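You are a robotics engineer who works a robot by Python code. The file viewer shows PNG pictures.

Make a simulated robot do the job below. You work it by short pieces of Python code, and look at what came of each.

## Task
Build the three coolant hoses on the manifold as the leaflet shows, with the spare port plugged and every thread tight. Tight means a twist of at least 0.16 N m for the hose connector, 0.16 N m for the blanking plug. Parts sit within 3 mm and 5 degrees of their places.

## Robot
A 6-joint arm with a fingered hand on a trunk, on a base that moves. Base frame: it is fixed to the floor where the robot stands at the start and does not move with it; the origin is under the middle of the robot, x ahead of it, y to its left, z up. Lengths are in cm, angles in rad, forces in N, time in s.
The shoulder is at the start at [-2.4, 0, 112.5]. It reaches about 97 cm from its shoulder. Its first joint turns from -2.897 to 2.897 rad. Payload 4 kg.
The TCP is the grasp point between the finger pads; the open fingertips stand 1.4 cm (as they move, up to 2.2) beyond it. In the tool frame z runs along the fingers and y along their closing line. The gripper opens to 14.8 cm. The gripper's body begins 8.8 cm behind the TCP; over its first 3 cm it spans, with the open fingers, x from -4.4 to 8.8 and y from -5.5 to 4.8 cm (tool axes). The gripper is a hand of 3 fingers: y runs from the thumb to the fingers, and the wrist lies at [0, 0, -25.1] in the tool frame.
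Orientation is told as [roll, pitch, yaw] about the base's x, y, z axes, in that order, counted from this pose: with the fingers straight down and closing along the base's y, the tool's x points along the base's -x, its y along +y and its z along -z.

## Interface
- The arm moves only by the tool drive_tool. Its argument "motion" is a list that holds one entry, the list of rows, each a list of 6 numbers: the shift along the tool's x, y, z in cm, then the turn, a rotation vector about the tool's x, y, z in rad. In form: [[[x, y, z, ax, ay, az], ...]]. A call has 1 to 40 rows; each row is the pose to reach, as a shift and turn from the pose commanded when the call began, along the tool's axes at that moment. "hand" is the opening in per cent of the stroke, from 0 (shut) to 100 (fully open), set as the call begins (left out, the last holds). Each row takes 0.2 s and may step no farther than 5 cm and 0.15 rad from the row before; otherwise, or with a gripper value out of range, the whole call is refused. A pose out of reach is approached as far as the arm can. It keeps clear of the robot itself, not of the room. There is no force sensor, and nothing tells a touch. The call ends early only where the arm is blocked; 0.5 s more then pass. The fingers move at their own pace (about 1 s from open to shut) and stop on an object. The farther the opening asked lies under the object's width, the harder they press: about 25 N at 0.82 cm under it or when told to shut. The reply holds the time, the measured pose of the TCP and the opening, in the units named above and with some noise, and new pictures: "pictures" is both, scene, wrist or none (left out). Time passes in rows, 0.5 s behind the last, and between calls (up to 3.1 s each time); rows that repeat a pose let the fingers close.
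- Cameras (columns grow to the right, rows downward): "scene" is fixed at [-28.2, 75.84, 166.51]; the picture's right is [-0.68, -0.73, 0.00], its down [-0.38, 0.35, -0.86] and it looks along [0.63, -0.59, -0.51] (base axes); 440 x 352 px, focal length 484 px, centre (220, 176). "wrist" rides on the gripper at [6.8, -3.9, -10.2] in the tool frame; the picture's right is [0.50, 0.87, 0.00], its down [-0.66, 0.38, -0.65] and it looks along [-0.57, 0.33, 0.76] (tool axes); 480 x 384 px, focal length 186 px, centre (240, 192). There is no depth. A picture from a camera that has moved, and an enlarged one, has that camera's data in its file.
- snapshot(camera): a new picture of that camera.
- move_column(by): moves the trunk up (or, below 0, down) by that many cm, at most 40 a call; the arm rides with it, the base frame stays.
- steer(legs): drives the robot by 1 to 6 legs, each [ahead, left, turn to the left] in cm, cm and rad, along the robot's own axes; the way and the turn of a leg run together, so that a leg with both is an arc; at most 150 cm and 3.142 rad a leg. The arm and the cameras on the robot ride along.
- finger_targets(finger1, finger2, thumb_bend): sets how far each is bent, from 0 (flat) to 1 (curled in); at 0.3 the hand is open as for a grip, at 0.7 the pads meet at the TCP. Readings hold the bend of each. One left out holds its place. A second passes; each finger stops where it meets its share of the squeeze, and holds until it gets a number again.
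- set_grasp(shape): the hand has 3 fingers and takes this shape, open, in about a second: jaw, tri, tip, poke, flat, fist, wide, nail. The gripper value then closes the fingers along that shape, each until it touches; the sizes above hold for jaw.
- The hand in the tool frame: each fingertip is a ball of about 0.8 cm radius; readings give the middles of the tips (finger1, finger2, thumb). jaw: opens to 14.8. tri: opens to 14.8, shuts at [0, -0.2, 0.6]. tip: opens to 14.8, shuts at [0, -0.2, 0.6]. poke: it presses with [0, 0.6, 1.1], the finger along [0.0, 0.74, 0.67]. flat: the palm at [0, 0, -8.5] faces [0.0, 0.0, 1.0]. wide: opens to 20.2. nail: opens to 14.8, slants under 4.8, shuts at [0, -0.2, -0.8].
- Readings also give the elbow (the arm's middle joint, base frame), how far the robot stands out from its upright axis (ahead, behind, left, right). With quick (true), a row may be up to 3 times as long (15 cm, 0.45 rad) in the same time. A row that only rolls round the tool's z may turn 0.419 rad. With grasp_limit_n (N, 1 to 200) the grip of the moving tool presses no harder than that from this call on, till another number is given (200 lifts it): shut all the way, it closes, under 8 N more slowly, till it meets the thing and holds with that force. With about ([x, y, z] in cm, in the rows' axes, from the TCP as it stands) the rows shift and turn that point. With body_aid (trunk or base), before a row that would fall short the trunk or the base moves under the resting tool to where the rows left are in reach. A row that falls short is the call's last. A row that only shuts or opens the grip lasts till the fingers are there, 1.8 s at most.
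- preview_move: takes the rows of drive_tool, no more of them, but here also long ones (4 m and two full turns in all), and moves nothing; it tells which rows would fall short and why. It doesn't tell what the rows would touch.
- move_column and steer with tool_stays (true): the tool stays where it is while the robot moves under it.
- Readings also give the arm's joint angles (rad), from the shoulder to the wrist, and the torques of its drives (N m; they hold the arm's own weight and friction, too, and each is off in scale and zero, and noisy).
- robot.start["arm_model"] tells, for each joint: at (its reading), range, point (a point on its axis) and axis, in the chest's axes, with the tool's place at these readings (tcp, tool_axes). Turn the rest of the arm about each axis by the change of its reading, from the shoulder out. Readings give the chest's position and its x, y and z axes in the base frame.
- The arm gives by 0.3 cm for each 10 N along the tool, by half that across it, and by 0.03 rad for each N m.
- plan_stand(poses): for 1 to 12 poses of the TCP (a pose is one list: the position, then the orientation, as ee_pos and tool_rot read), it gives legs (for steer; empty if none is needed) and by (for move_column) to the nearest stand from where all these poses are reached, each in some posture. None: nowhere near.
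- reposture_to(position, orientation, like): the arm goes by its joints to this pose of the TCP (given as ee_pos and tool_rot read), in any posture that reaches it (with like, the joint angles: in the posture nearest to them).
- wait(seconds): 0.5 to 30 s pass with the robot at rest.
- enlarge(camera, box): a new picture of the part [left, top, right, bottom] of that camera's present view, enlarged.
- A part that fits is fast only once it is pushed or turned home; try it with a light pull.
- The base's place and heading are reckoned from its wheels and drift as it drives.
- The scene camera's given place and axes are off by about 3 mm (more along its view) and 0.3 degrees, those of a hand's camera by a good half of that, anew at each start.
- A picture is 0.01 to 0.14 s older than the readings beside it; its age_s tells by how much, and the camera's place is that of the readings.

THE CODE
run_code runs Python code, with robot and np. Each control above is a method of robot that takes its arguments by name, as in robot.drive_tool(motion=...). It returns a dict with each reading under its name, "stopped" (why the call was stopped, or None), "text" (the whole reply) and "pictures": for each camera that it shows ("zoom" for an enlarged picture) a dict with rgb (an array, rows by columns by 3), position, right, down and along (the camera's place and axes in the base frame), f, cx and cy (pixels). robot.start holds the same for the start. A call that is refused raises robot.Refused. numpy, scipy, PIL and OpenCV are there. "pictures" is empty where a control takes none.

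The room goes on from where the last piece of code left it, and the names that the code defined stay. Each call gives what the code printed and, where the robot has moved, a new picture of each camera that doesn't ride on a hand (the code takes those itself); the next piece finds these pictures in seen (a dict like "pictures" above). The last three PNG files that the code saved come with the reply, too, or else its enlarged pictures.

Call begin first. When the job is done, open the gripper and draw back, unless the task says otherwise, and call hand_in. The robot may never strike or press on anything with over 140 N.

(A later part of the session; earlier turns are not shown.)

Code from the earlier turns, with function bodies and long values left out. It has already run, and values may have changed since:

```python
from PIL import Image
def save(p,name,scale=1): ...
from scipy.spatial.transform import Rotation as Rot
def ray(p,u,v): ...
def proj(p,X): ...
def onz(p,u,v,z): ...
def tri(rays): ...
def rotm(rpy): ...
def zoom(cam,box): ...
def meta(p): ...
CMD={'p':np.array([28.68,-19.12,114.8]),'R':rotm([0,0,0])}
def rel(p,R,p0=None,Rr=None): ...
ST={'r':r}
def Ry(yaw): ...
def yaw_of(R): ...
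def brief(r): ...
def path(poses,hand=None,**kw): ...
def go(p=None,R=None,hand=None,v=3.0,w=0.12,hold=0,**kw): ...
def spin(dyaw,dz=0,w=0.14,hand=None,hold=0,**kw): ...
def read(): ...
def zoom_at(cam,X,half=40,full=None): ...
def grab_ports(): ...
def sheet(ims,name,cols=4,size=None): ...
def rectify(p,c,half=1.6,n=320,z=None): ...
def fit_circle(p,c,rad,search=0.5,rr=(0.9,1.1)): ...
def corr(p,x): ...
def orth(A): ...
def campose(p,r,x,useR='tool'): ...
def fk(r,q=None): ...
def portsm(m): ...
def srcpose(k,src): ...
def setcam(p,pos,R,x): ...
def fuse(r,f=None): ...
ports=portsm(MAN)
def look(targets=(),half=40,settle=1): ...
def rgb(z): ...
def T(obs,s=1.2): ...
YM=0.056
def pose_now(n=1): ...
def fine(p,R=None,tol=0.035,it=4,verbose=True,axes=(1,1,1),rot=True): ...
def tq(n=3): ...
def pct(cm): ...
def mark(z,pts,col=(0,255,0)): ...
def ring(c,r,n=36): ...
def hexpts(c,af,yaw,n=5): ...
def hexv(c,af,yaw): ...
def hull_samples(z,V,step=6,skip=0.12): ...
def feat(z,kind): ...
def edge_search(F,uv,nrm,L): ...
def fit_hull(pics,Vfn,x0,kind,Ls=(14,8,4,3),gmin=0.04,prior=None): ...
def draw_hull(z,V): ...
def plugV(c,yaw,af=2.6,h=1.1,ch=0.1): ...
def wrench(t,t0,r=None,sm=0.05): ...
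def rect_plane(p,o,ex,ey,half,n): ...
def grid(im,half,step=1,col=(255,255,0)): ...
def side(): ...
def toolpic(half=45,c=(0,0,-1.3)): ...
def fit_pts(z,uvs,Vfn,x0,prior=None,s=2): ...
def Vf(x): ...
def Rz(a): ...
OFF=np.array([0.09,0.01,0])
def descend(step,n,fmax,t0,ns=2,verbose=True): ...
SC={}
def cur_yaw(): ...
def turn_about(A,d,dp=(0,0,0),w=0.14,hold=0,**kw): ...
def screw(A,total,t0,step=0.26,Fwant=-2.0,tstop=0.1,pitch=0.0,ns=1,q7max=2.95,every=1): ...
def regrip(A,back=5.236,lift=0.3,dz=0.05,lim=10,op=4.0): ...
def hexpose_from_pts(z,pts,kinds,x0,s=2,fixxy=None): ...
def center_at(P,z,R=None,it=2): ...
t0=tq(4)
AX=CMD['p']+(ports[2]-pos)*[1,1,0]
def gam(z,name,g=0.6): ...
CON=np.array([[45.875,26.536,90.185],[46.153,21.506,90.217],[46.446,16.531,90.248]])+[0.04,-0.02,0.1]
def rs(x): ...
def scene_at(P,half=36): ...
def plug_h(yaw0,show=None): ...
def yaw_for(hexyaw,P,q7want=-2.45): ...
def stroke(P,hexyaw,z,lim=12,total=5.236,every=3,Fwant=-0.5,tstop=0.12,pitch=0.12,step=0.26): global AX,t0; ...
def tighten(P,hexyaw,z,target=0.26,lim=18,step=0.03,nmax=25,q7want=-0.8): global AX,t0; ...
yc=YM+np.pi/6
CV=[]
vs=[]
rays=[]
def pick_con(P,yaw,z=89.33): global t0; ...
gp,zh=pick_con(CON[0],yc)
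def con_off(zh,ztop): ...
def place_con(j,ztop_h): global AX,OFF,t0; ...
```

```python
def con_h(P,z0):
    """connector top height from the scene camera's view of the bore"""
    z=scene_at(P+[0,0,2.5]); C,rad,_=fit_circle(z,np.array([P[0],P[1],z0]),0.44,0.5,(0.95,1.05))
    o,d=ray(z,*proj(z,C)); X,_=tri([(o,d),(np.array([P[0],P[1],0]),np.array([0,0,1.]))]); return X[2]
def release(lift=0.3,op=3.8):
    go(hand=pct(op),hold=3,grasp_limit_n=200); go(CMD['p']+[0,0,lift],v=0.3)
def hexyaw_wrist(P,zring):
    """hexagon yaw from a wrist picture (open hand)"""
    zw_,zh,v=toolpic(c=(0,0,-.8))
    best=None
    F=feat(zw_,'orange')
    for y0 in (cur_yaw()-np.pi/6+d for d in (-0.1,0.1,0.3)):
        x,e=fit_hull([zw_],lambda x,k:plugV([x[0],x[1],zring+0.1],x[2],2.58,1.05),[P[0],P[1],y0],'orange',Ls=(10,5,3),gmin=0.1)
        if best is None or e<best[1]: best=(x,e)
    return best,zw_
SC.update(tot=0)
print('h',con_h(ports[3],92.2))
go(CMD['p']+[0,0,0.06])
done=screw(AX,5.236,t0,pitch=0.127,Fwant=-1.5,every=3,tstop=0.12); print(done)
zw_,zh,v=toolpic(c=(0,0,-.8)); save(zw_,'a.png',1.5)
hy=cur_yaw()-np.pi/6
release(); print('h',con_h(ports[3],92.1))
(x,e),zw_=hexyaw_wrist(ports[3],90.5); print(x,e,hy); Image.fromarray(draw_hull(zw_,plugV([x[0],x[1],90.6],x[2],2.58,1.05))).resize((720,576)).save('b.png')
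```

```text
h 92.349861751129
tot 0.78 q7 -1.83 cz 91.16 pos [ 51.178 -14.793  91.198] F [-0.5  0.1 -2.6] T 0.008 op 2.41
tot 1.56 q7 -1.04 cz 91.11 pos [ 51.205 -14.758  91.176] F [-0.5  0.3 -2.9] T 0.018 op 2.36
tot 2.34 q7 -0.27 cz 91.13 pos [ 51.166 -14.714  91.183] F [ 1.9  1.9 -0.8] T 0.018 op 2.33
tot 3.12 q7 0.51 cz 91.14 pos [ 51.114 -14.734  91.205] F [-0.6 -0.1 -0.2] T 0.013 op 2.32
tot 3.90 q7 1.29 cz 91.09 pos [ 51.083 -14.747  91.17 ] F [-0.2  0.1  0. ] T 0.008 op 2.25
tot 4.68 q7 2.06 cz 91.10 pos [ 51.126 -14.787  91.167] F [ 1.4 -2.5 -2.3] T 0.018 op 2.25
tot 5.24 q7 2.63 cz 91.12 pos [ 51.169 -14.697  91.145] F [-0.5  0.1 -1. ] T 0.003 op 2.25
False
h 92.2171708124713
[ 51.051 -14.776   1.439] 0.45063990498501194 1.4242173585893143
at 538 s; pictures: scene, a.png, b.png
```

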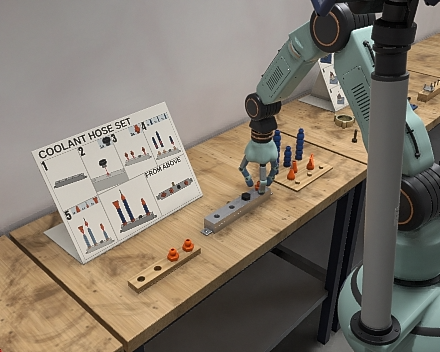

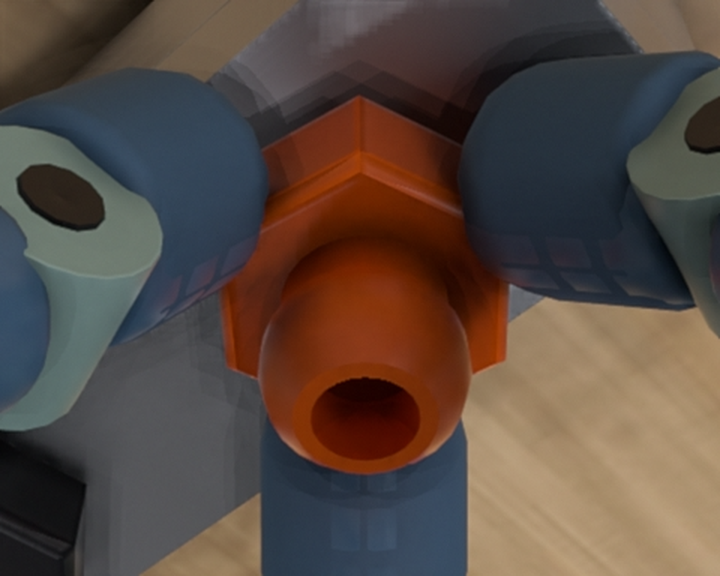

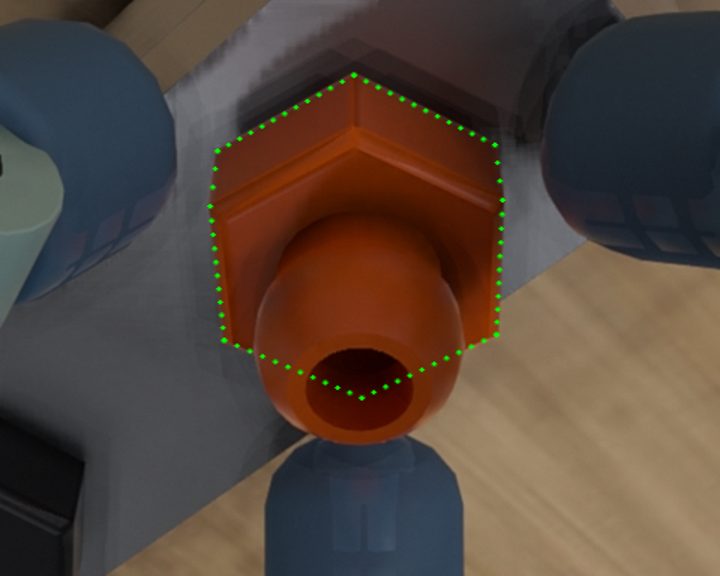

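```python
def run_down(j,hy,h,nmax=4):
    for k in range(nmax):
        done=stroke(ports[j],hy,max(h-1.05,91.0),every=5,Fwant=-0.3,tstop=0.11,pitch=0.14)
        hy=cur_yaw()-np.pi/6
        release(); h=h-0.12
        (x,e),zw_=hexyaw_wrist(ports[j],h-1.7); print('hex',x,e,hy); 
        if abs((x[2]-hy+np.pi/6)%(np.pi/3)-np.pi/6)<0.4: hy=x[2]
        h=con_h(ports[j],h); print('h',h,'done',done)
        if done: break
    Image.fromarray(draw_hull(zw_,plugV([x[0],x[1],h-1.6],x[2],2.58,1.05))).resize((720,576)).save('b.png')
    return hy,h,done
hy,h,done=run_down(3,1.439,92.22,3)
```

```text
at [ 51.187 -14.72   91.327] [-0.001 -0.022 -0.104]
regrip t555.1 p[51.29, -14.63, 91.16] rot[0.004, 0.0, 0.913] op2.13 q7 -2.628 tq[-1.1, -17.2, -0.19, -6.58, 0.18, 0.64, 0.14] stop:None [-1.821  1.019  0.888 -0.017 -0.027  0.002]
tot 6.54 q7 -1.33 cz 91.07 pos [ 51.272 -14.801  91.078] F [-0.2  0.4 -0.1] T 0.017 op 1.99
tot 7.84 q7 -0.03 cz 91.00 pos [ 51.171 -14.823  91.082] F [ 0.7  0.1 -0.7] T -0.013 op 2.09
tot 9.14 q7 1.27 cz 90.92 pos [ 51.161 -14.758  91.062] F [ 0.5 -0.6  2.5] T 0.003 op 2.09
tot 10.44 q7 2.57 cz 90.90 pos [ 51.165 -14.699  91.016] F [-2.1 -0.7 -0.1] T -0.063 op 2.14
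hex [ 51.138 -14.735   1.465] 0.08486123722603617 1.4457467139860873
h 92.11876405552933 done False
at [ 51.169 -14.707  91.259] [-0.119  0.036  0.045]
regrip t604.9 p[51.4, -14.75, 91.01] rot[-0.002, -0.002, 0.938] op2.07 q7 -2.655 tq[-0.97, -17.34, -0.16, -6.42, 0.15, 0.68, 0.16] stop:None [-2.25   1.003  1.445 -0.008 -0.002 -0.002]
tot 11.77 q7 -1.35 cz 91.01 pos [ 51.169 -14.785  90.983] F [0.5 0.3 0.1] T 0.010 op 2.09
tot 13.07 q7 -0.05 cz 90.96 pos [ 51.185 -14.823  90.96 ] F [ 2.5 -2.7 -0.3] T 0.035 op 2.12
tot 14.37 q7 1.24 cz 90.91 pos [ 51.11  -14.737  90.946] F [-2.5 -2.1  0.1] T 0.045 op 2.08
tot 15.67 q7 2.54 cz 90.90 pos [ 51.135 -14.67   90.915] F [-1.6 -0.6 -2.4] T 0.055 op 2.08
hex [ 51.091 -14.712   1.489] 0.4247459835572787 1.470860002706698
h 92.00636285552609 done False
at [ 51.14  -14.822  91.119] [-0.064 -0.002  0.097]
regrip t652.5 p[51.24, -14.71, 90.94] rot[0.0, -0.001, 0.966] op2.12 q7 -2.683 tq[-0.98, -17.36, -0.19, -7.33, 0.17, 0.43, 0.12] stop:None [-1.213  0.793  1.666  0.005  0.003  0.006]
tot 17.01 q7 -1.38 cz 90.89 pos [ 51.212 -14.787  90.923] F [ 1.6  1.8 -0.4] T 0.027 op 2.15
tot 18.31 q7 -0.07 cz 90.90 pos [ 51.116 -14.769  90.954] F [ 0.1  0.5 -0. ] T 0.033 op 2.12
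tot 18.57 q7 0.20 cz 90.88 pos [ 51.148 -14.755  90.96 ] F [ 2.9 -1.8 -0.5] T 0.112 op 2.13
torque 0.13416666666666666
hex [ 51.209 -14.836  -2.345] 0.43182363515241895 -2.408352106009509
h 91.93788672736821 done True
at 672 s; pictures: scene, b.png
```

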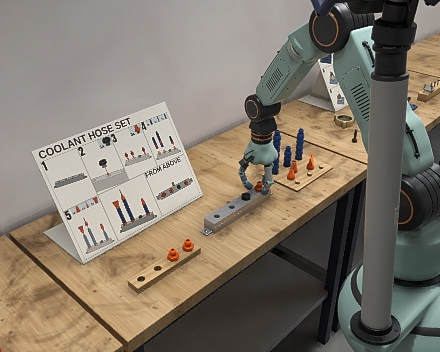

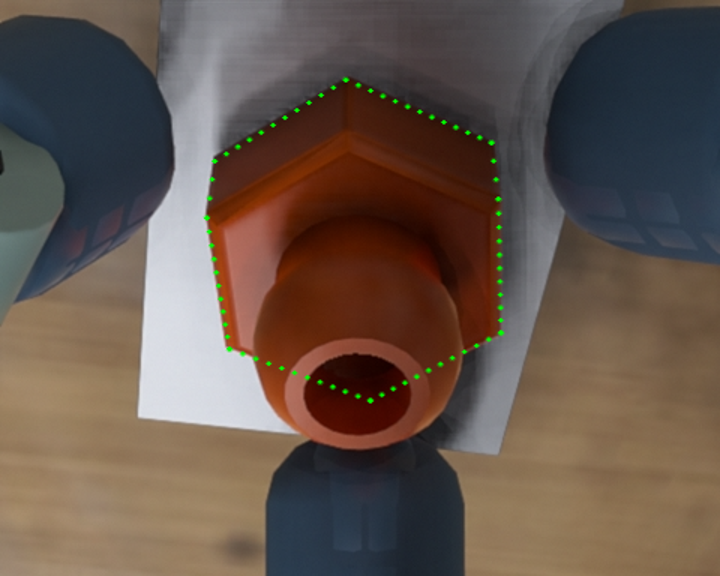

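```python
T7,a=tighten(ports[3],hy,91.05,target=0.25,step=0.025,q7want=0.0)
zw_,zh,v=toolpic(c=(0,0,-.8)); save(zw_,'a.png',1.5)
release(); print('zero',tq(6)[6]-t0[6])
(x,e),zw_=hexyaw_wrist(ports[3],90.25); print('hex',x,e,x[2]%(np.pi/3),hy%(np.pi/3)); print(con_h(ports[3],91.93))
```

```text
at [ 51.083 -14.73   91.139] [ 0.036 -0.063  0.063]
regrip t682.0 p[51.07, -14.75, 91.0] rot[-0.003, -0.006, -1.82] op2.19 q7 0.117 tq[-0.71, -18.04, -0.13, -8.47, 0.1, -0.1, 0.14] stop:None [ 1.086 -0.213  1.837  0.001  0.006 -0.007]
0.03 T 0.043 F [0.5 0.2 0.3] z 90.96 op 2.18
0.05 T 0.090 F [-0.1  0.3  0.1] z 90.96 op 2.18
0.08 T 0.140 F [-0.3  3.   5.3] z 91.03 op 2.16
0.10 T 0.167 F [ 1.4 -0.1  5.7] z 91.04 op 2.16
0.12 T 0.173 F [ 1.4 -0.3  6.5] z 91.06 op 2.16
0.15 T 0.200 F [-1.5  2.2  6.6] z 91.02 op 2.16
0.17 T 0.180 F [0.2 0.4 3.8] z 91.00 op 2.17
0.20 T 0.213 F [-1.6  2.   5.8] z 91.06 op 2.17
0.22 T 0.233 F [0.6 0.4 6.5] z 91.03 op 2.16
0.25 T 0.267 F [-1.5  2.1  3.9] z 90.99 op 2.17
held 0.2533333333333333
zero 0.018333333333333354
hex [ 51.193 -14.759  -2.55 ] 0.03469675380294027 0.5915048035488308 0.796758012954067
91.93463732185346
at 713 s; pictures: scene, a.png
```

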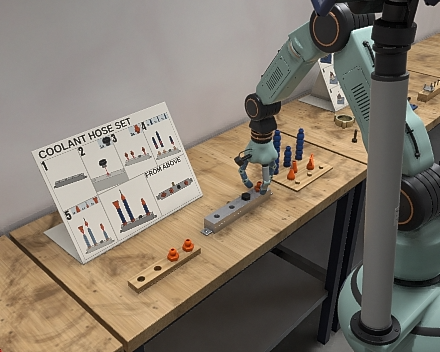

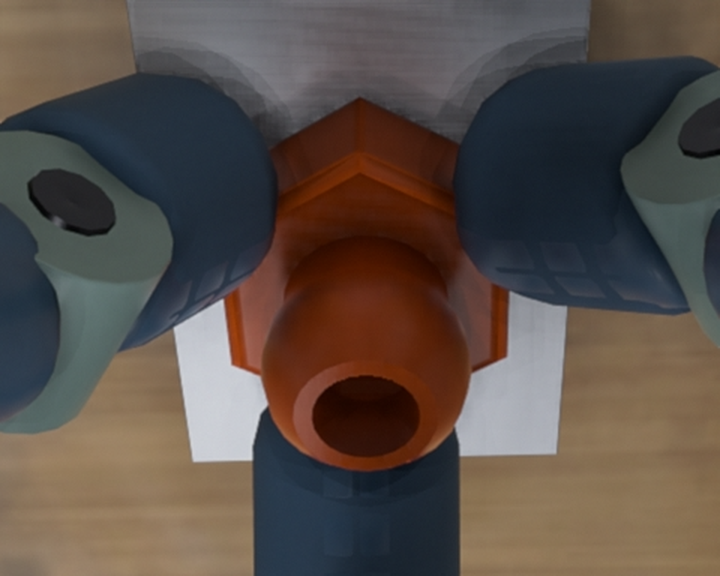

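```python
def survey_con(i):
    go([*CMD['p'][:2],98],v=1.5,hand=pct(5))
    go([*CON[i,:2],98],v=3)
    spin((yc-2*2.094+0.5-cur_yaw()+np.pi)%(2*np.pi)-np.pi if ST['r']['joint angles'][6]>0 else 0.01,w=0.145)
    go([*CON[i,:2],94],v=1.5)
    rays=[]
    for k in range(2):
        q=look([CON[i]-[0,0,.8]],45); C,rad,vis=fit_circle(q['z'][0],CON[i]*[1,1,0]+[0,0,90.34],0.44,0.3,(0.9,1.1)); print(C,rad,brief(ST['r'])); rays.append(C)
        if k==0: spin(np.pi*0.95 if ST['r']['joint angles'][6]>0 else -np.pi*0.95,w=0.145)
    CON[i]=np.mean(rays,0); print(CON[i])
survey_con(1); print(cur_yaw(),ST['r']['joint angles'])
```

```text
[46.165 21.591 90.34 ] 0.4397255040246813 t720.7 p[46.76, 21.75, 93.97] rot[0.007, -0.004, -3.116] op5.03 q7 2.267 tq[-2.39, -18.7, -0.21, -8.55, 0.11, 0.06, 0.14] stop:None
[46.184 21.594 90.34 ] 0.4385496260045343 t726.3 p[46.67, 21.69, 93.75] rot[0.0, -0.004, -0.135] op5.03 q7 -0.714 tq[-2.28, -18.15, -0.1, -8.61, 0.06, 0.16, 0.17] stop:None
[46.175 21.593 90.34 ]
-0.1238882034913675 [-0.648, 0.513, 0.0, 1.74, -0.119, 0.78, -0.714]
at 726 s; pictures: scene, 1272_zoom.png, 1277_zoom.png
```

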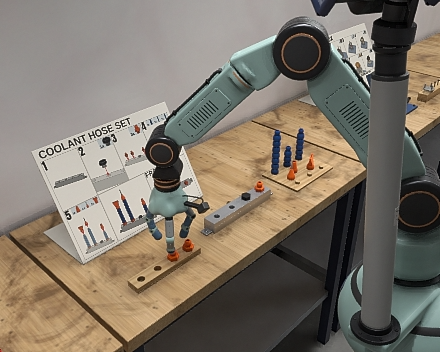

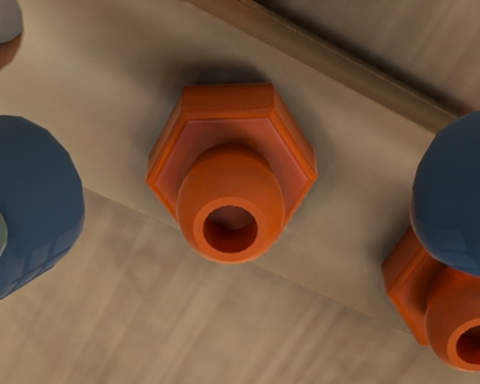

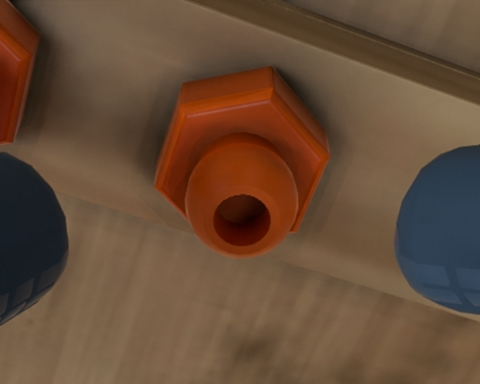

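```python
def sync():
    pos,R=pose_now(); print('sync',pos-CMD['p'],(Rot.from_matrix(R@CMD['R'].T).as_rotvec()*1e3).round(1)); CMD['p']=pos; CMD['R']=R
sync(); go(CMD['p'],Ry(cur_yaw()))
gp,zh=pick_con(CON[1],yc); print(con_off(zh,90.34-gp[2]))
```

```text
sync [ 0.469  0.114 -0.124] [-0.9 -2.7 -8.5]
down [46.138 21.466 89.311] [-0.096 -0.103  0.2  ]
t740.5 p[46.17, 21.41, 89.3] rot[0.001, 0.003, 0.577] op2.17 q7 -1.415 tq[-2.39, -18.91, -0.21, -7.9, 0.08, 0.15, 0.13] stop:None [[1.61, 0.96, 0.6], [-1.57, 1.06, 0.6], [0.0, -1.69, 0.48]]
gripped [46.138 21.466 89.311] [-0.065 -0.036  0.401]
lift [ 0.074 -0.017  0.107] 2.18
lift [ 0.039  0.143 -0.188] 2.14
(array([0.063, 0.025, 0.   ]), np.float64(0.44253875309962526))
at 748 s; pictures: scene, a.png, c.png
```

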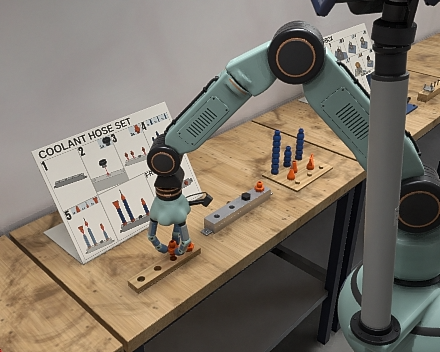

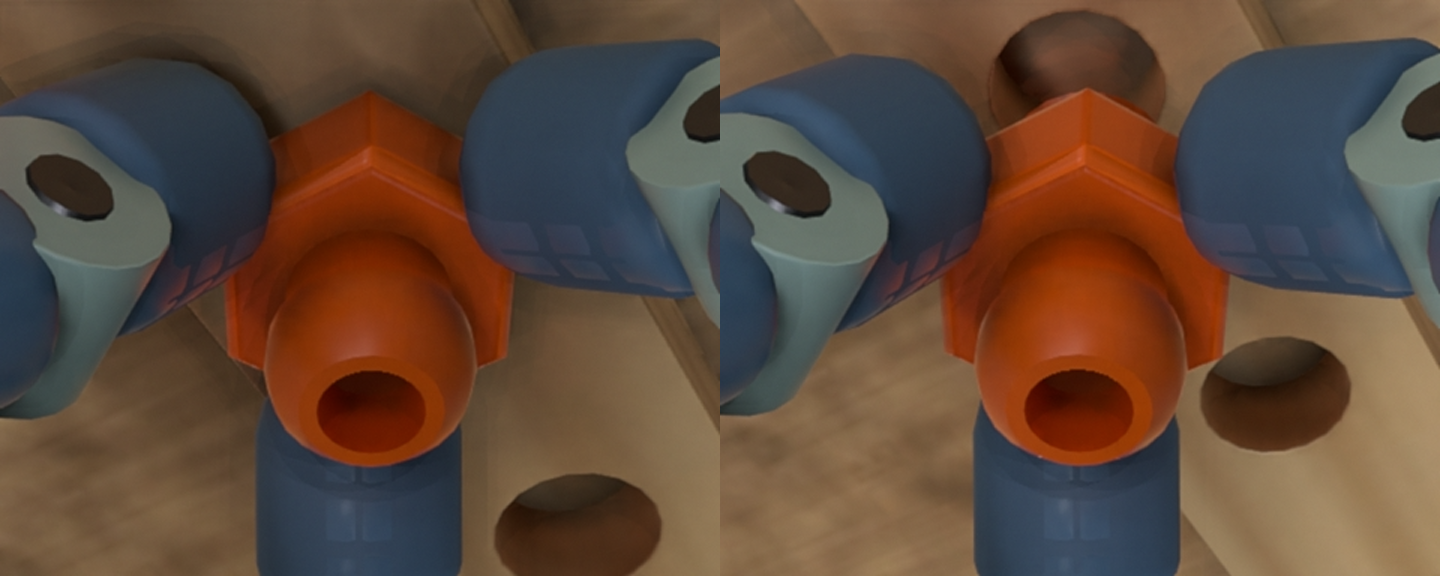

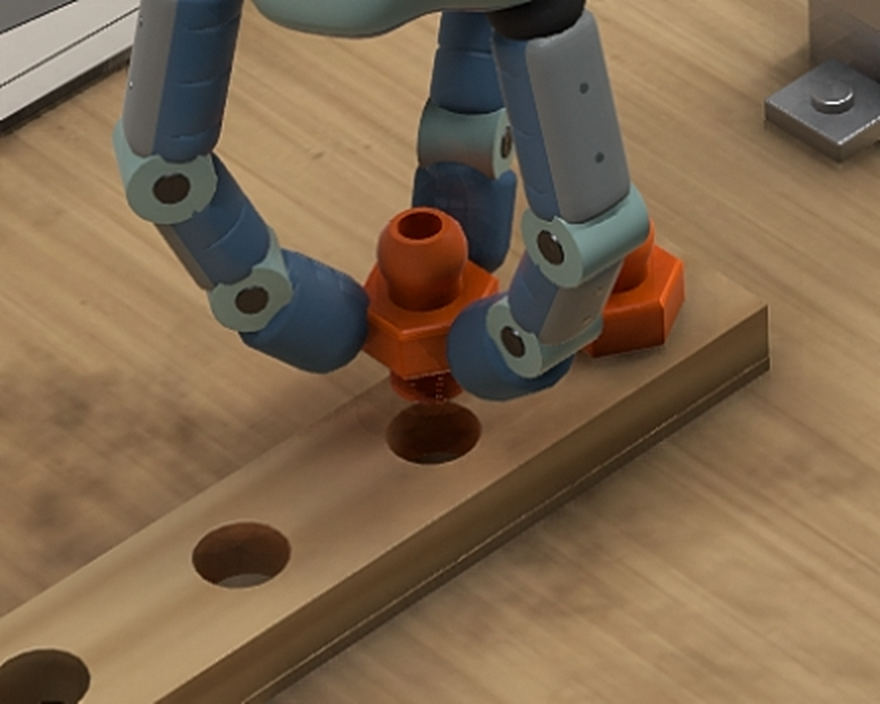

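```python
place_con(1,90.34-gp[2]); print('h',con_h(ports[1],92.3))
```

```text
off [0.041 0.044 0.   ] 0.4402547648728155 t755.5 p[50.43, -2.62, 93.06] rot[0.002, 0.003, 1.182] op2.06 q7 -2.585 tq[-1.17, -16.72, -0.16, -7.72, 0.07, 0.12, 0.14] stop:None
[-0.033  0.017  3.165]
92.1 [50.459 -2.825 92.12 ] [ 0.058 -0.084 -0.019  0.002] 2.06
91.95 [50.545 -2.864 91.985] [-0.066 -0.011  0.164  0.002] 2.06
91.8 [50.604 -2.868 91.897] [-0.323 -0.106 -0.421 -0.001] 2.06
91.65 [50.527 -2.851 91.685] [-0.736 -0.386 -0.077  0.009] 2.06
91.5 [50.525 -2.867 91.545] [-0.35  -0.297  0.232  0.012] 2.06
91.35 [50.549 -2.797 91.395] [-0.577 -0.577  0.302  0.011] 2.06
91.2 [50.62  -2.834 91.277] [-1.45  -0.935 -0.359  0.019] 1.96
91.05 [50.661 -2.829 91.243] [-1.669 -0.361 -4.889  0.012] 1.96
off now (array([0.047, 0.139, 0.   ]), np.float64(0.445415817749217))
h 92.34745825537726
at 774 s; pictures: scene, a.png, c.png
```

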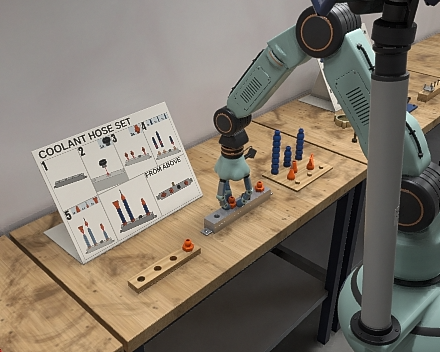

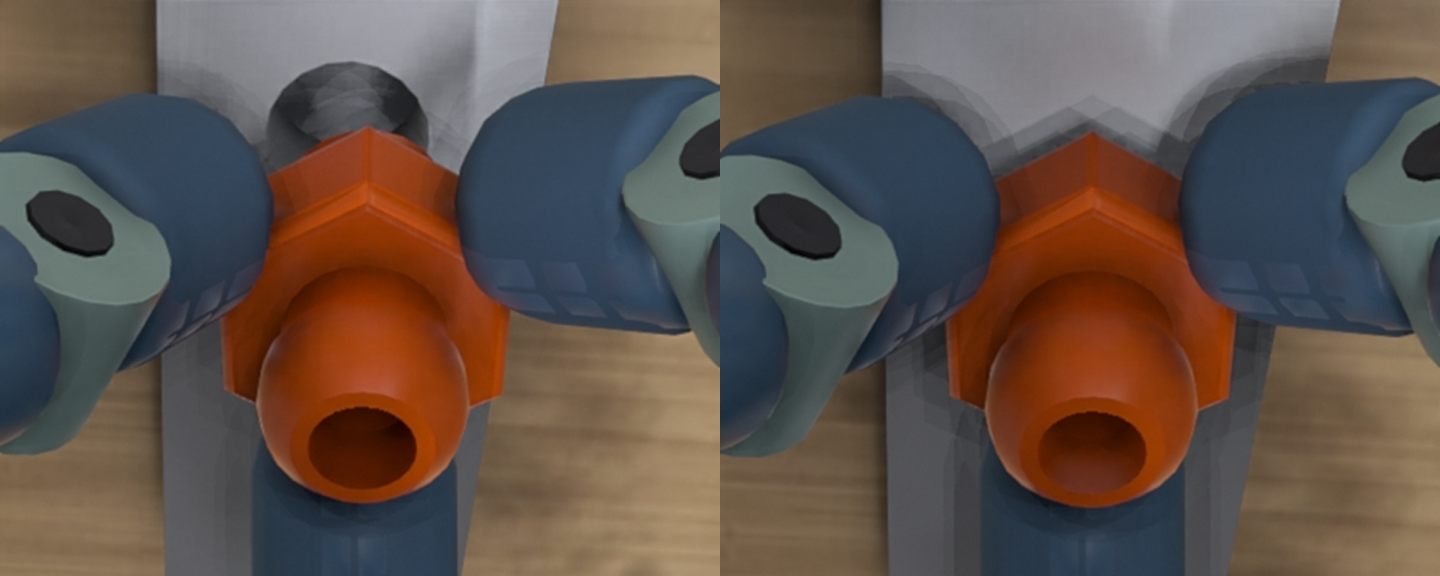

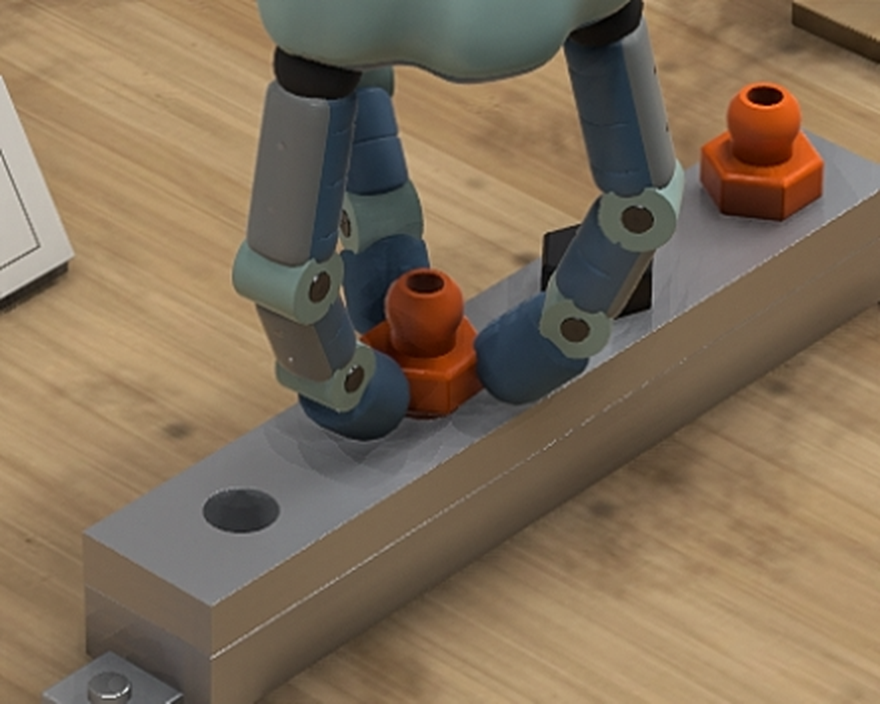

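```python
def first_stroke(j):
    global AX
    SC.update(tot=0)
    go(CMD['p']+[0,0,0.08]); pos=pose_now()[0]; AX=CMD['p']+(ports[j]-pos)*[1,1,0]*0.8
    done=screw(AX,5.236,t0,pitch=0.14,Fwant=-1.5,every=4,tstop=0.12); print(done)
    hy=cur_yaw()-np.pi/6
    release(); h=con_h(ports[j],92.2)
    (x,e),zw_=hexyaw_wrist(ports[j],90.5); print('hex',x,e,hy,'h',h)
    return x[2],h,done
hy,h,done=first_stroke(1)
if not done: hy,h,done=run_down(1,hy,h,3)
```

```text
tot 1.04 q7 -1.54 cz 91.14 pos [50.567 -2.818 91.238] F [-2.6  1.4 -2.7] T 0.003 op 2.13
tot 2.08 q7 -0.51 cz 91.16 pos [50.531 -2.865 91.261] F [-0.2  0.1  0.3] T 0.008 op 2.26
tot 3.12 q7 0.53 cz 91.12 pos [50.423 -2.743 91.214] F [ 1.5  0.9 -0.3] T -0.007 op 2.21
tot 4.16 q7 1.57 cz 91.08 pos [50.473 -2.665 91.144] F [-0.1 -0.1 -0.1] T 0.013 op 2.18
tot 5.20 q7 2.61 cz 91.00 pos [50.642 -2.69  91.137] F [-0.4 -0.5 -3.1] T 0.038 op 2.14
False
hex [50.454 -2.755  1.729] 0.0814438088015744 1.7061853071795832 h 92.23381911437635
at [50.596 -2.787 91.364] [0.062 0.064 0.199]
regrip t820.7 p[50.51, -2.82, 91.26] rot[0.001, -0.004, 1.205] op2.12 q7 -2.616 tq[-1.58, -17.1, -0.11, -6.98, 0.19, 0.45, 0.12] stop:None [-1.451  0.449  1.336 -0.01  -0.003  0.001]
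tot 6.54 q7 -1.31 cz 91.11 pos [50.551 -2.85  91.105] F [-3.1 -1.5  0.8] T 0.003 op 2.14
tot 7.84 q7 -0.01 cz 91.03 pos [50.546 -2.787 91.138] F [ 1.9  2.  -0.4] T 0.052 op 2.12
tot 9.14 q7 1.28 cz 91.01 pos [50.49  -2.681 91.083] F [0.6 0.4 0.3] T 0.043 op 2.14
tot 10.44 q7 2.58 cz 90.93 pos [50.573 -2.698 91.028] F [-0.4  0.  -0.2] T 0.008 op 2.05
hex [50.477 -2.772  1.765] 0.32783190297673837 1.7294957289761022
h 92.11488729642664 done False
at [50.522 -2.77  91.224] [-0.021  0.009  0.199]
regrip t867.9 p[50.67, -2.77, 91.03] rot[0.0, 0.003, 1.242] op2.12 q7 -2.646 tq[-1.33, -16.94, -0.24, -7.44, 0.13, 0.1, 0.14] stop:None [ 0.013  0.26   0.18  -0.011 -0.004 -0.026]
tot 11.77 q7 -1.34 cz 90.95 pos [50.512 -2.742 91.072] F [-1.7  1.4 -0.3] T -0.005 op 2.13
tot 13.07 q7 -0.04 cz 90.93 pos [50.447 -2.764 90.983] F [ 0.5  0.8 -0.1] T -0.010 op 2.1
tot 14.37 q7 1.24 cz 90.90 pos [50.48  -2.755 90.966] F [0.1 0.4 0.3] T 0.005 op 2.18
tot 15.67 q7 2.54 cz 90.88 pos [50.528 -2.766 90.917] F [-0.3 -0.3 -2.1] T 0.025 op 2.14
hex [50.463 -2.768  1.804] 0.4278197001779468 1.769531554561787
h 91.99489697451129 done False
at [50.448 -2.697 91.13 ] [ 0.016 -0.051  0.275]
regrip t916.8 p[50.61, -2.77, 90.96] rot[-0.003, 0.002, 1.283] op2.21 q7 -2.686 tq[-1.03, -17.96, -0.2, -8.1, 0.03, -0.01, 0.12] stop:None [ 0.566 -0.291  2.276  0.008  0.007  0.017]
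tot 17.01 q7 -1.37 cz 90.87 pos [50.579 -2.788 90.859] F [ 3.5 -1.9 -0. ] T 0.060 op 2.28
tot 18.31 q7 -0.07 cz 90.79 pos [50.626 -2.773 90.874] F [ 0.3 -0.1 -2.3] T 0.085 op 2.3
tot 18.83 q7 0.42 cz 90.80 pos [50.548 -2.822 90.911] F [-0.9 -0.4  0.5] T 0.255 op 2.3
torque 0.2833333333333333
hex [50.528 -2.803 -2.262] 0.24898733175774385 -2.358611814577307
h 91.92912203694186 done True
at 937 s; pictures: scene, b.png
```

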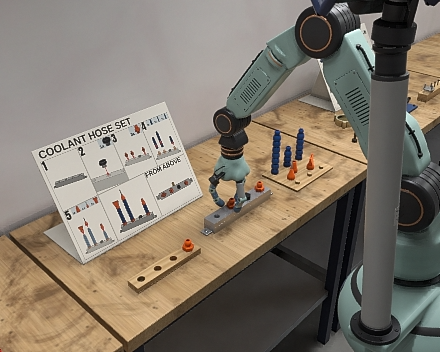

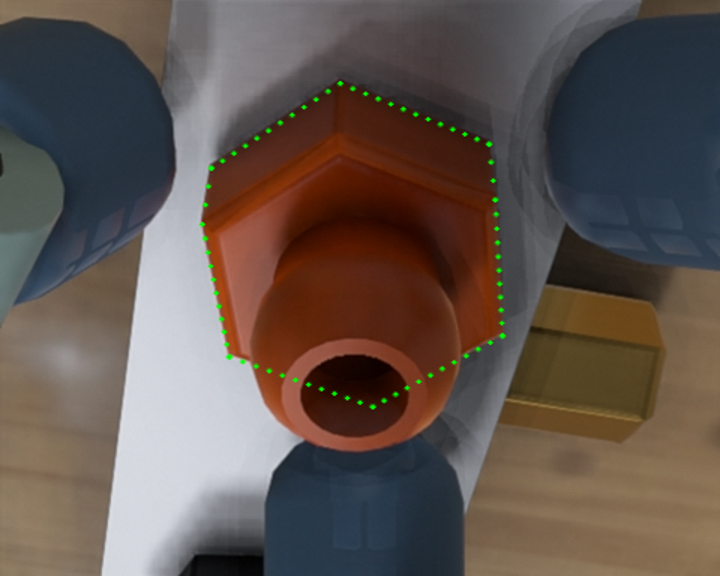

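```python
hy0=hy
T7,a=tighten(ports[1],hy,91.08,target=0.24,step=0.025,q7want=0.0)
zw_,zh,v=toolpic(c=(0,0,-.8)); save(zw_,'a.png',1.5)
release(); print('zero',tq(6)[6]-t0[6])
(x,e),zw_=hexyaw_wrist(ports[1],90.25); print('hex',x,e,x[2]%(np.pi/3),hy%(np.pi/3)); print(con_h(ports[1],91.93))
```

```text
at [50.501 -2.775 91.182] [-0.041 -0.02   0.245]
regrip t947.4 p[50.43, -2.79, 90.99] rot[-0.006, -0.003, -1.741] op2.33 q7 0.333 tq[-1.57, -16.93, -0.13, -7.5, 0.18, 0.16, 0.11] stop:None [-0.103  0.54   0.421 -0.008 -0.003  0.008]
0.03 T 0.057 F [0.1 3.1 0.8] z 91.01 op 2.35
0.05 T 0.077 F [-0.   1.2  0.3] z 91.01 op 2.33
0.08 T 0.133 F [0.2 0.1 0.2] z 90.97 op 2.33
0.10 T 0.270 F [ 0.6 -0.   3.3] z 90.98 op 2.32
held 0.2816666666666667
zero -0.0016666666666666774
hex [50.499 -2.786 -2.276] 0.03165286968357875 0.86553934129037 0.8795551562032828
91.92966973299629
at 967 s; pictures: scene, a.png
```

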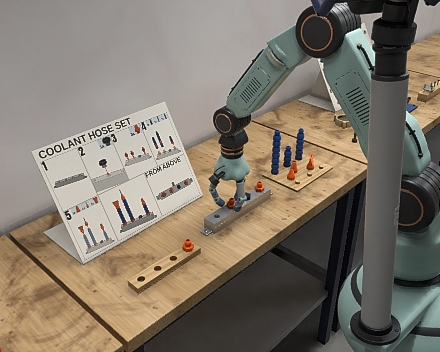

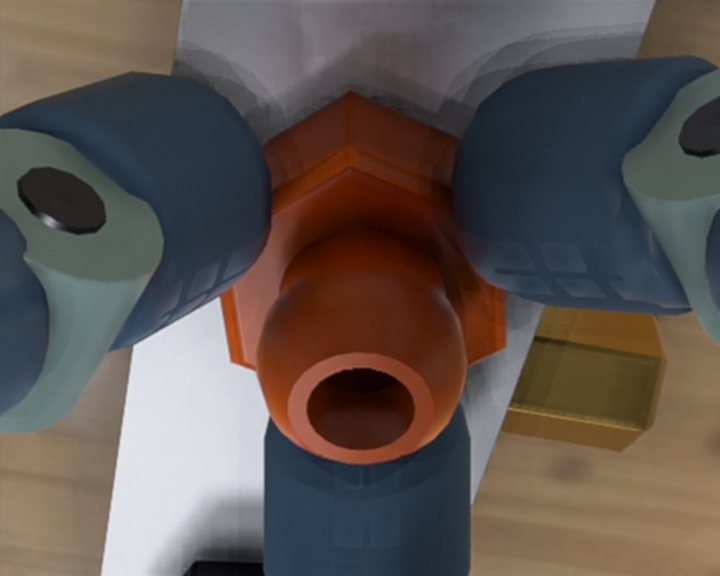

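```python
go([*CMD['p'][:2],98],v=1.5); sync(); go(CMD['p'],Ry(cur_yaw()))
survey_con(2); sync(); go(CMD['p'],Ry(cur_yaw()))
gp,zh=pick_con(CON[2],yc); print(con_off(zh,90.34-gp[2]))
```

```text
sync [-0.155 -0.076 -0.092] [-1.5 -0.6 -2.2]
[46.473 16.571 90.34 ] 0.43801280646215096 t974.9 p[46.61, 16.51, 94.06] rot[-0.005, -0.002, -3.109] op5.09 q7 2.164 tq[-2.08, -17.48, -0.19, -8.22, 0.09, 0.08, 0.13] stop:None
[46.428 16.544 90.34 ] 0.4394574051636809 t980.6 p[46.55, 16.56, 94.22] rot[0.001, -0.001, -0.128] op5.09 q7 -0.815 tq[-2.17, -17.23, -0.14, -8.3, 0.08, 0.15, 0.18] stop:None
[46.45  16.558 90.34 ]
sync [ 0.113 -0.025  0.185] [ 1.9 -0.5 -3.3]
down [46.465 16.517 89.429] [-0.107  0.078  0.071]
t994.4 p[46.47, 16.53, 89.52] rot[0.003, 0.002, 0.579] op2.33 q7 -1.51 tq[-2.17, -18.17, -0.16, -7.55, 0.07, 0.13, 0.13] stop:None [[1.47, 0.82, 0.48], [-1.6, 0.93, 0.53], [0.06, -1.86, 0.46]]
gripped [46.47  16.517 89.427] [-0.096  0.049  0.228]
lift [-0.039  0.065 -0.03 ] 2.34
lift [ 0.127  0.206 -0.287] 2.41
(array([ 0.17 , -0.002,  0.   ]), np.float64(0.4437837429559717))
at 1002 s; pictures: scene, a.png, c.png
```

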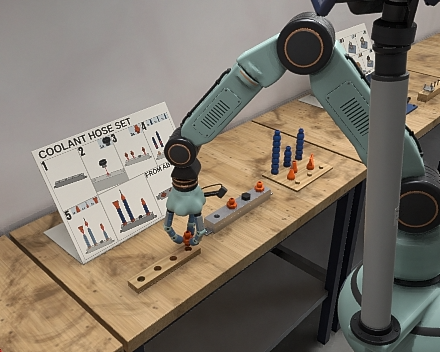

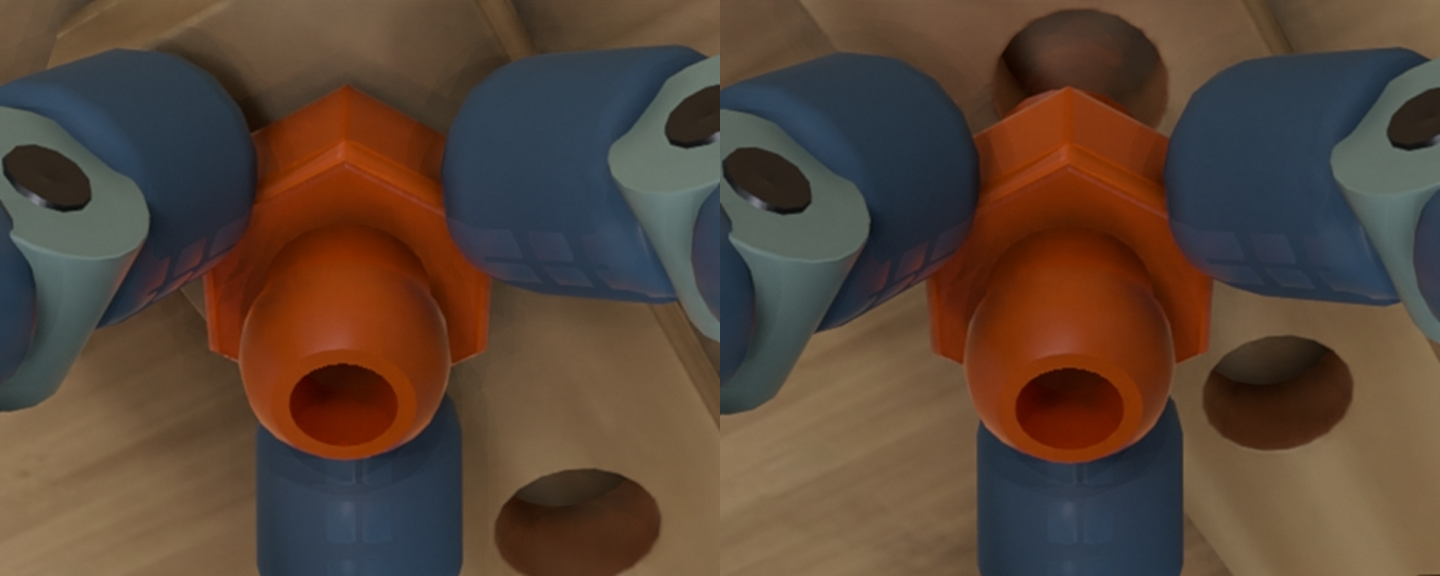

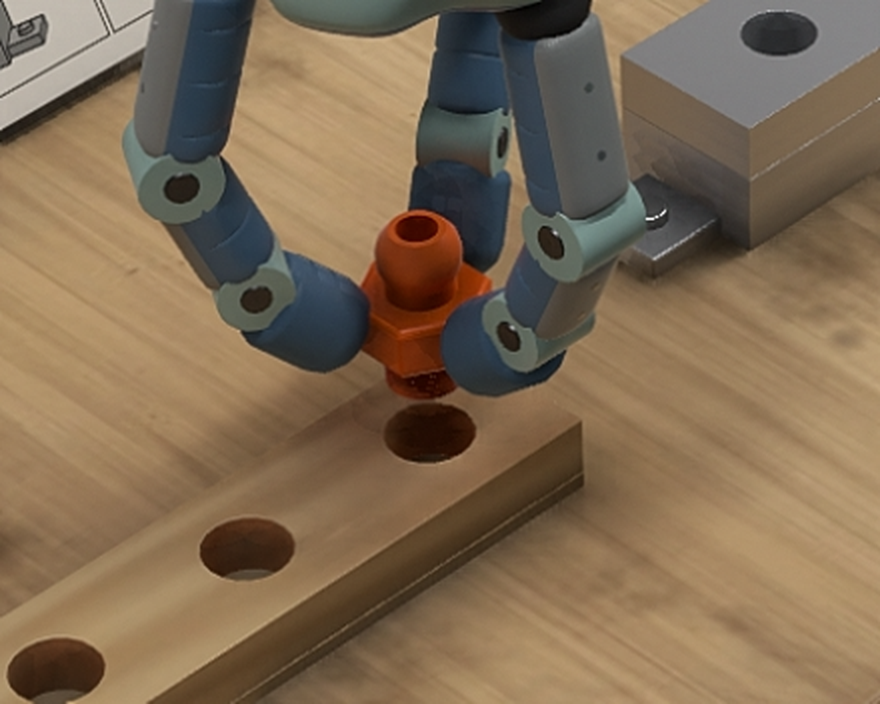

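```python
def release(lift=1.0,op=3.5):
    go(hand=pct(op),hold=3,grasp_limit_n=200); go(CMD['p']+[0,0,lift],v=0.4)
place_con(0,0.96); print('h',con_h(ports[0],92.3))
```

```text
off [ 0.086 -0.002  0.   ] 0.4429486423187933 t1008.7 p[50.22, 3.27, 92.95] rot[0.005, 0.001, 1.329] op2.45 q7 -2.59 tq[-1.47, -16.99, -0.15, -7.82, 0.09, 0.09, 0.15] stop:None
[0.049 0.074 3.161]
92.12 [50.16   3.142 92.114] [-0.064  0.097 -0.093  0.021] 2.44
91.97 [50.188  3.114 91.986] [-0.046  0.011  0.08   0.005] 2.44
91.82 [50.105  3.094 91.733] [-0.008  0.07   0.169  0.009] 2.44
91.67 [50.131  3.123 91.619] [-0.019 -0.048  0.301 -0.006] 2.47
91.52 [50.109  3.116 91.47 ] [ 0.534 -0.412  0.183  0.008] 2.52
91.37 [50.1    3.222 91.325] [ 0.794 -0.271  0.266 -0.019] 2.55
91.22 [50.077  3.186 91.31 ] [ 0.371 -0.076 -4.513  0.02 ] 2.55
off now (array([ 0.175, -0.043,  0.   ]), np.float64(0.44506568336512076))
h 92.34651802611384
at 1027 s; pictures: scene, a.png, c.png
```

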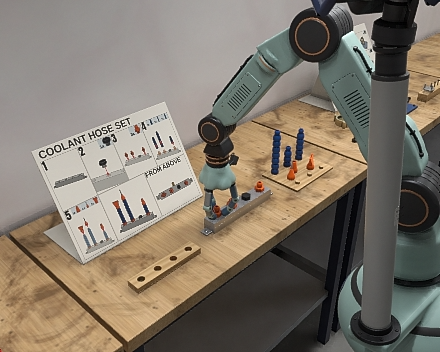

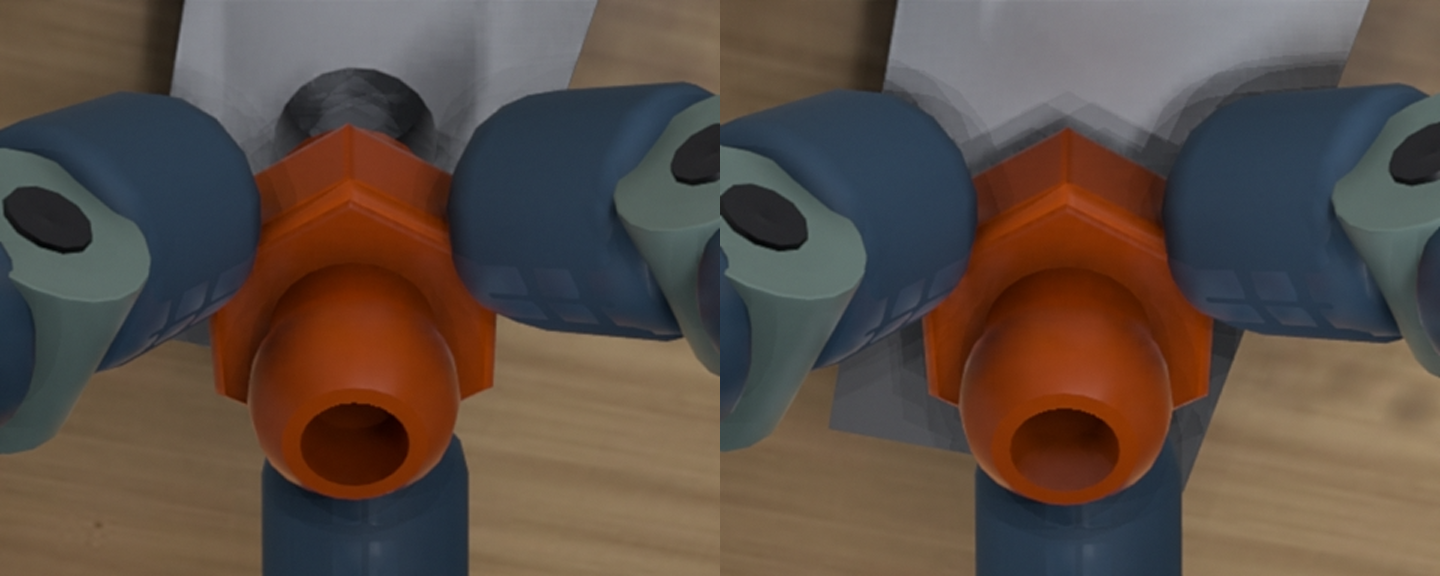

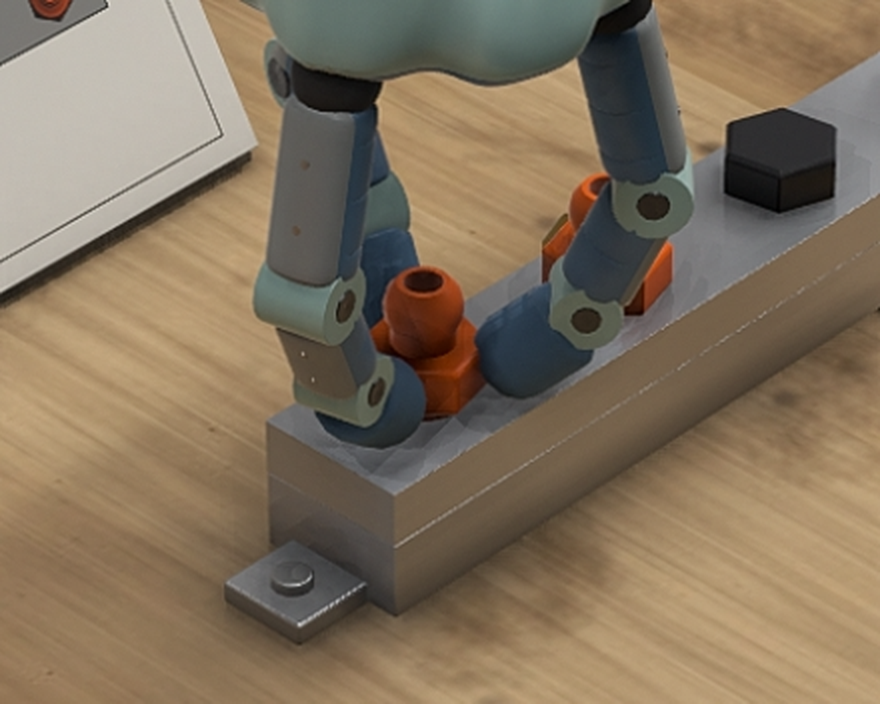

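```python
hy,h,done=first_stroke(0)
if not done: hy,h,done=run_down(0,hy,h,3)
```

```text
tot 1.04 q7 -1.55 cz 91.26 pos [50.103  3.307 91.295] F [ 1.7  1.3 -2.5] T 0.014 op 2.56
tot 2.08 q7 -0.49 cz 91.26 pos [50.147  3.338 91.219] F [-1.1 -0.1 -2.2] T 0.009 op 2.44
tot 3.12 q7 0.53 cz 91.26 pos [50.331  3.346 91.248] F [0.7 1.6 0.4] T -0.021 op 2.38
tot 4.16 q7 1.55 cz 91.25 pos [50.285  3.207 91.174] F [-0.2  0.4 -2.6] T 0.019 op 2.37
tot 5.20 q7 2.59 cz 91.25 pos [50.251  3.089 91.171] F [ 1.7 -1.1 -3. ] T 0.024 op 2.42
False
hex [50.17   3.291  1.876] 0.09758288228398153 1.8561360274613725 h 92.2337482728195
at [50.208  3.274 91.299] [-0.017 -0.02  -0.016]
regrip t1073.4 p[50.23, 3.16, 91.12] rot[-0.01, 0.001, 1.351] op2.42 q7 -2.601 tq[-0.49, -17.8, -0.15, -8.92, -0.17, -0.32, 0.15] stop:None [ 2.356 -1.362  0.883  0.023  0.022 -0.004]
tot 6.54 q7 -1.29 cz 91.16 pos [50.191  3.199 91.14 ] F [-2.3 -2.2  0.4] T 0.025 op 2.37
tot 7.84 q7 -0.00 cz 91.12 pos [50.119  3.232 91.07 ] F [-1.3 -0.2  0.5] T 0.010 op 2.41
tot 9.14 q7 1.27 cz 91.05 pos [50.196  3.218 91.065] F [-2.1  1.8  0.2] T 0.050 op 2.41
tot 10.44 q7 2.57 cz 91.05 pos [50.281  3.202 91.042] F [ 2.3  2.4 -0.2] T 0.025 op 2.42
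hex [50.127  3.236  1.889] 0.03704563167611055 1.8760087359923427
h 92.11721285281492 done False
at [50.139  3.221 91.303] [-0.06   0.026  0.214]
regrip t1120.3 p[50.13, 3.36, 91.14] rot[-0.01, -0.002, 1.363] op2.48 q7 -2.613 tq[-1.53, -17.82, -0.09, -7.94, 0.07, 0.05, 0.13] stop:None [ 0.087 -0.126  2.126 -0.002  0.003  0.01 ]
tot 11.77 q7 -1.29 cz 91.05 pos [50.165  3.353 90.987] F [-0.8 -0.2  0.8] T 0.010 op 2.43
tot 13.07 q7 -0.01 cz 90.94 pos [50.296  3.287 90.975] F [-1.1  3.4 -2. ] T 0.000 op 2.49
tot 14.37 q7 1.24 cz 91.00 pos [50.292  3.168 90.977] F [2.6 2.4 0.7] T 0.050 op 2.47
tot 15.67 q7 2.54 cz 90.96 pos [50.19   3.132 90.954] F [0.6 0.  0.5] T -0.005 op 2.45
hex [50.167  3.246  1.917] 0.05309567534395243 1.8930481328312352
h 92.00212502044828 done False
at [50.15   3.261 91.112] [ 0.002 -0.043  0.001]
regrip t1166.7 p[50.09, 3.45, 91.01] rot[-0.019, -0.012, 1.391] op2.15 q7 -2.651 tq[-1.59, -17.25, -0.13, -6.54, 0.12, 0.43, 0.16] stop:None [-1.775 -0.305  1.048  0.015 -0.001  0.013]
tot 17.01 q7 -1.30 cz 91.00 pos [50.224  3.145 90.926] F [-0.2  0.   0.5] T 0.013 op 2.16
tot 18.31 q7 -0.03 cz 90.89 pos [50.201  3.173 90.907] F [ 0.2  0.2 -1.6] T 0.022 op 2.13
tot 18.57 q7 0.21 cz 90.91 pos [50.255  3.201 90.966] F [-0.3  0.5  0.4] T 0.112 op 2.11
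torque 0.14083333333333337
hex [50.274  3.17  -1.921] 0.4099616584160226 -1.9897409276595432
h 91.94020685031018 done True
at 1186 s; pictures: scene, b.png
```

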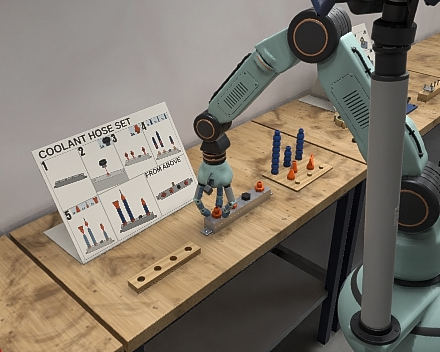

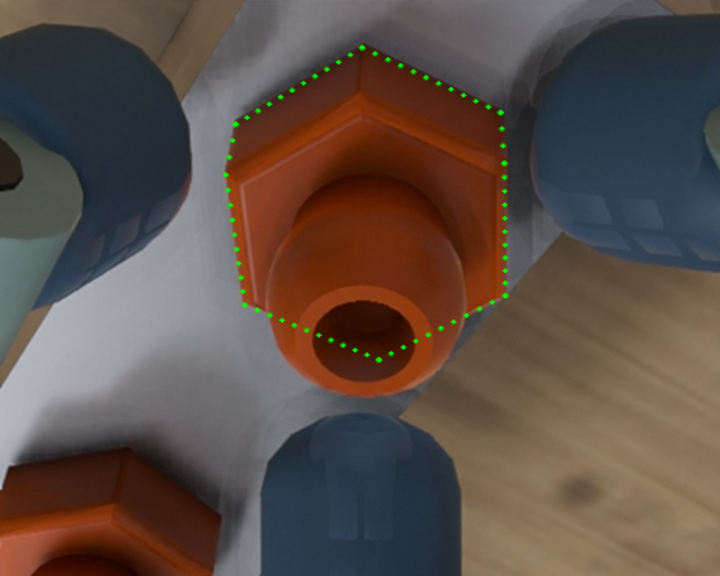

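```python
def center_at(P,z,R=None,it=2):
    return fine([P[0],P[1],z],Ry(cur_yaw()) if R is None else R,it=it,verbose=False)
sync(); go([*ports[0,:2],CMD['p'][2]],Ry(cur_yaw()))
T7,a=tighten(ports[0],hy,91.08,target=0.26,step=0.025,q7want=0.0)
zw_,zh,v=toolpic(c=(0,0,-.8)); save(zw_,'a.png',1.5)
release(); print('zero',tq(6)[6]-t0[6])
(x,e),zw_=hexyaw_wrist(ports[0],90.25); print('hex',x,e,x[2]%(np.pi/3),hy%(np.pi/3)); print(con_h(ports[0],91.93))
go([*CMD['p'][:2],104],v=1.5); 
save(zoom('scene',[195,165,285,237]),'b.png',2.4)
```

```text
sync [ 0.01  -0.06   0.043] [-1.9  3.3  2.8]
at [50.182  3.252 91.133] [-0.031 -0.003  0.122]
regrip t1197.9 p[50.21, 3.39, 90.97] rot[-0.001, 0.0, -1.397] op2.41 q7 0.138 tq[-1.32, -18.24, -0.06, -8.34, 0.09, 0.1, 0.15] stop:None [ 0.214 -0.145  2.793 -0.005  0.008  0.001]
0.03 T 0.027 F [0.4 0.6 3.3] z 90.95 op 2.41
0.05 T 0.117 F [0.4 0.4 3.5] z 90.98 op 2.38
0.08 T 0.177 F [ 0.6 -0.   3.2] z 90.99 op 2.38
0.10 T 0.160 F [0.8 0.2 3.3] z 90.96 op 2.37
0.12 T 0.193 F [ 0.2 -0.2  3.4] z 90.99 op 2.37
0.15 T 0.203 F [0.5 0.1 3.5] z 90.96 op 2.37
0.17 T 0.220 F [ 0.4 -0.1  3.4] z 90.96 op 2.37
0.20 T 0.230 F [ 2.8 -1.4  3.4] z 90.98 op 2.37
0.22 T 0.247 F [ 1.2 -0.1  3.6] z 90.96 op 2.33
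0.25 T 0.273 F [ 1.4 -0.1  3.2] z 90.94 op 2.36
held 0.27666666666666667
zero -0.0050000000000000044
hex [50.204  3.246 -2.106] 0.050330544277338435 1.0353717673802996 0.1734717958320171
91.93454818937671
at 1230 s; pictures: scene, a.png, b.png
```

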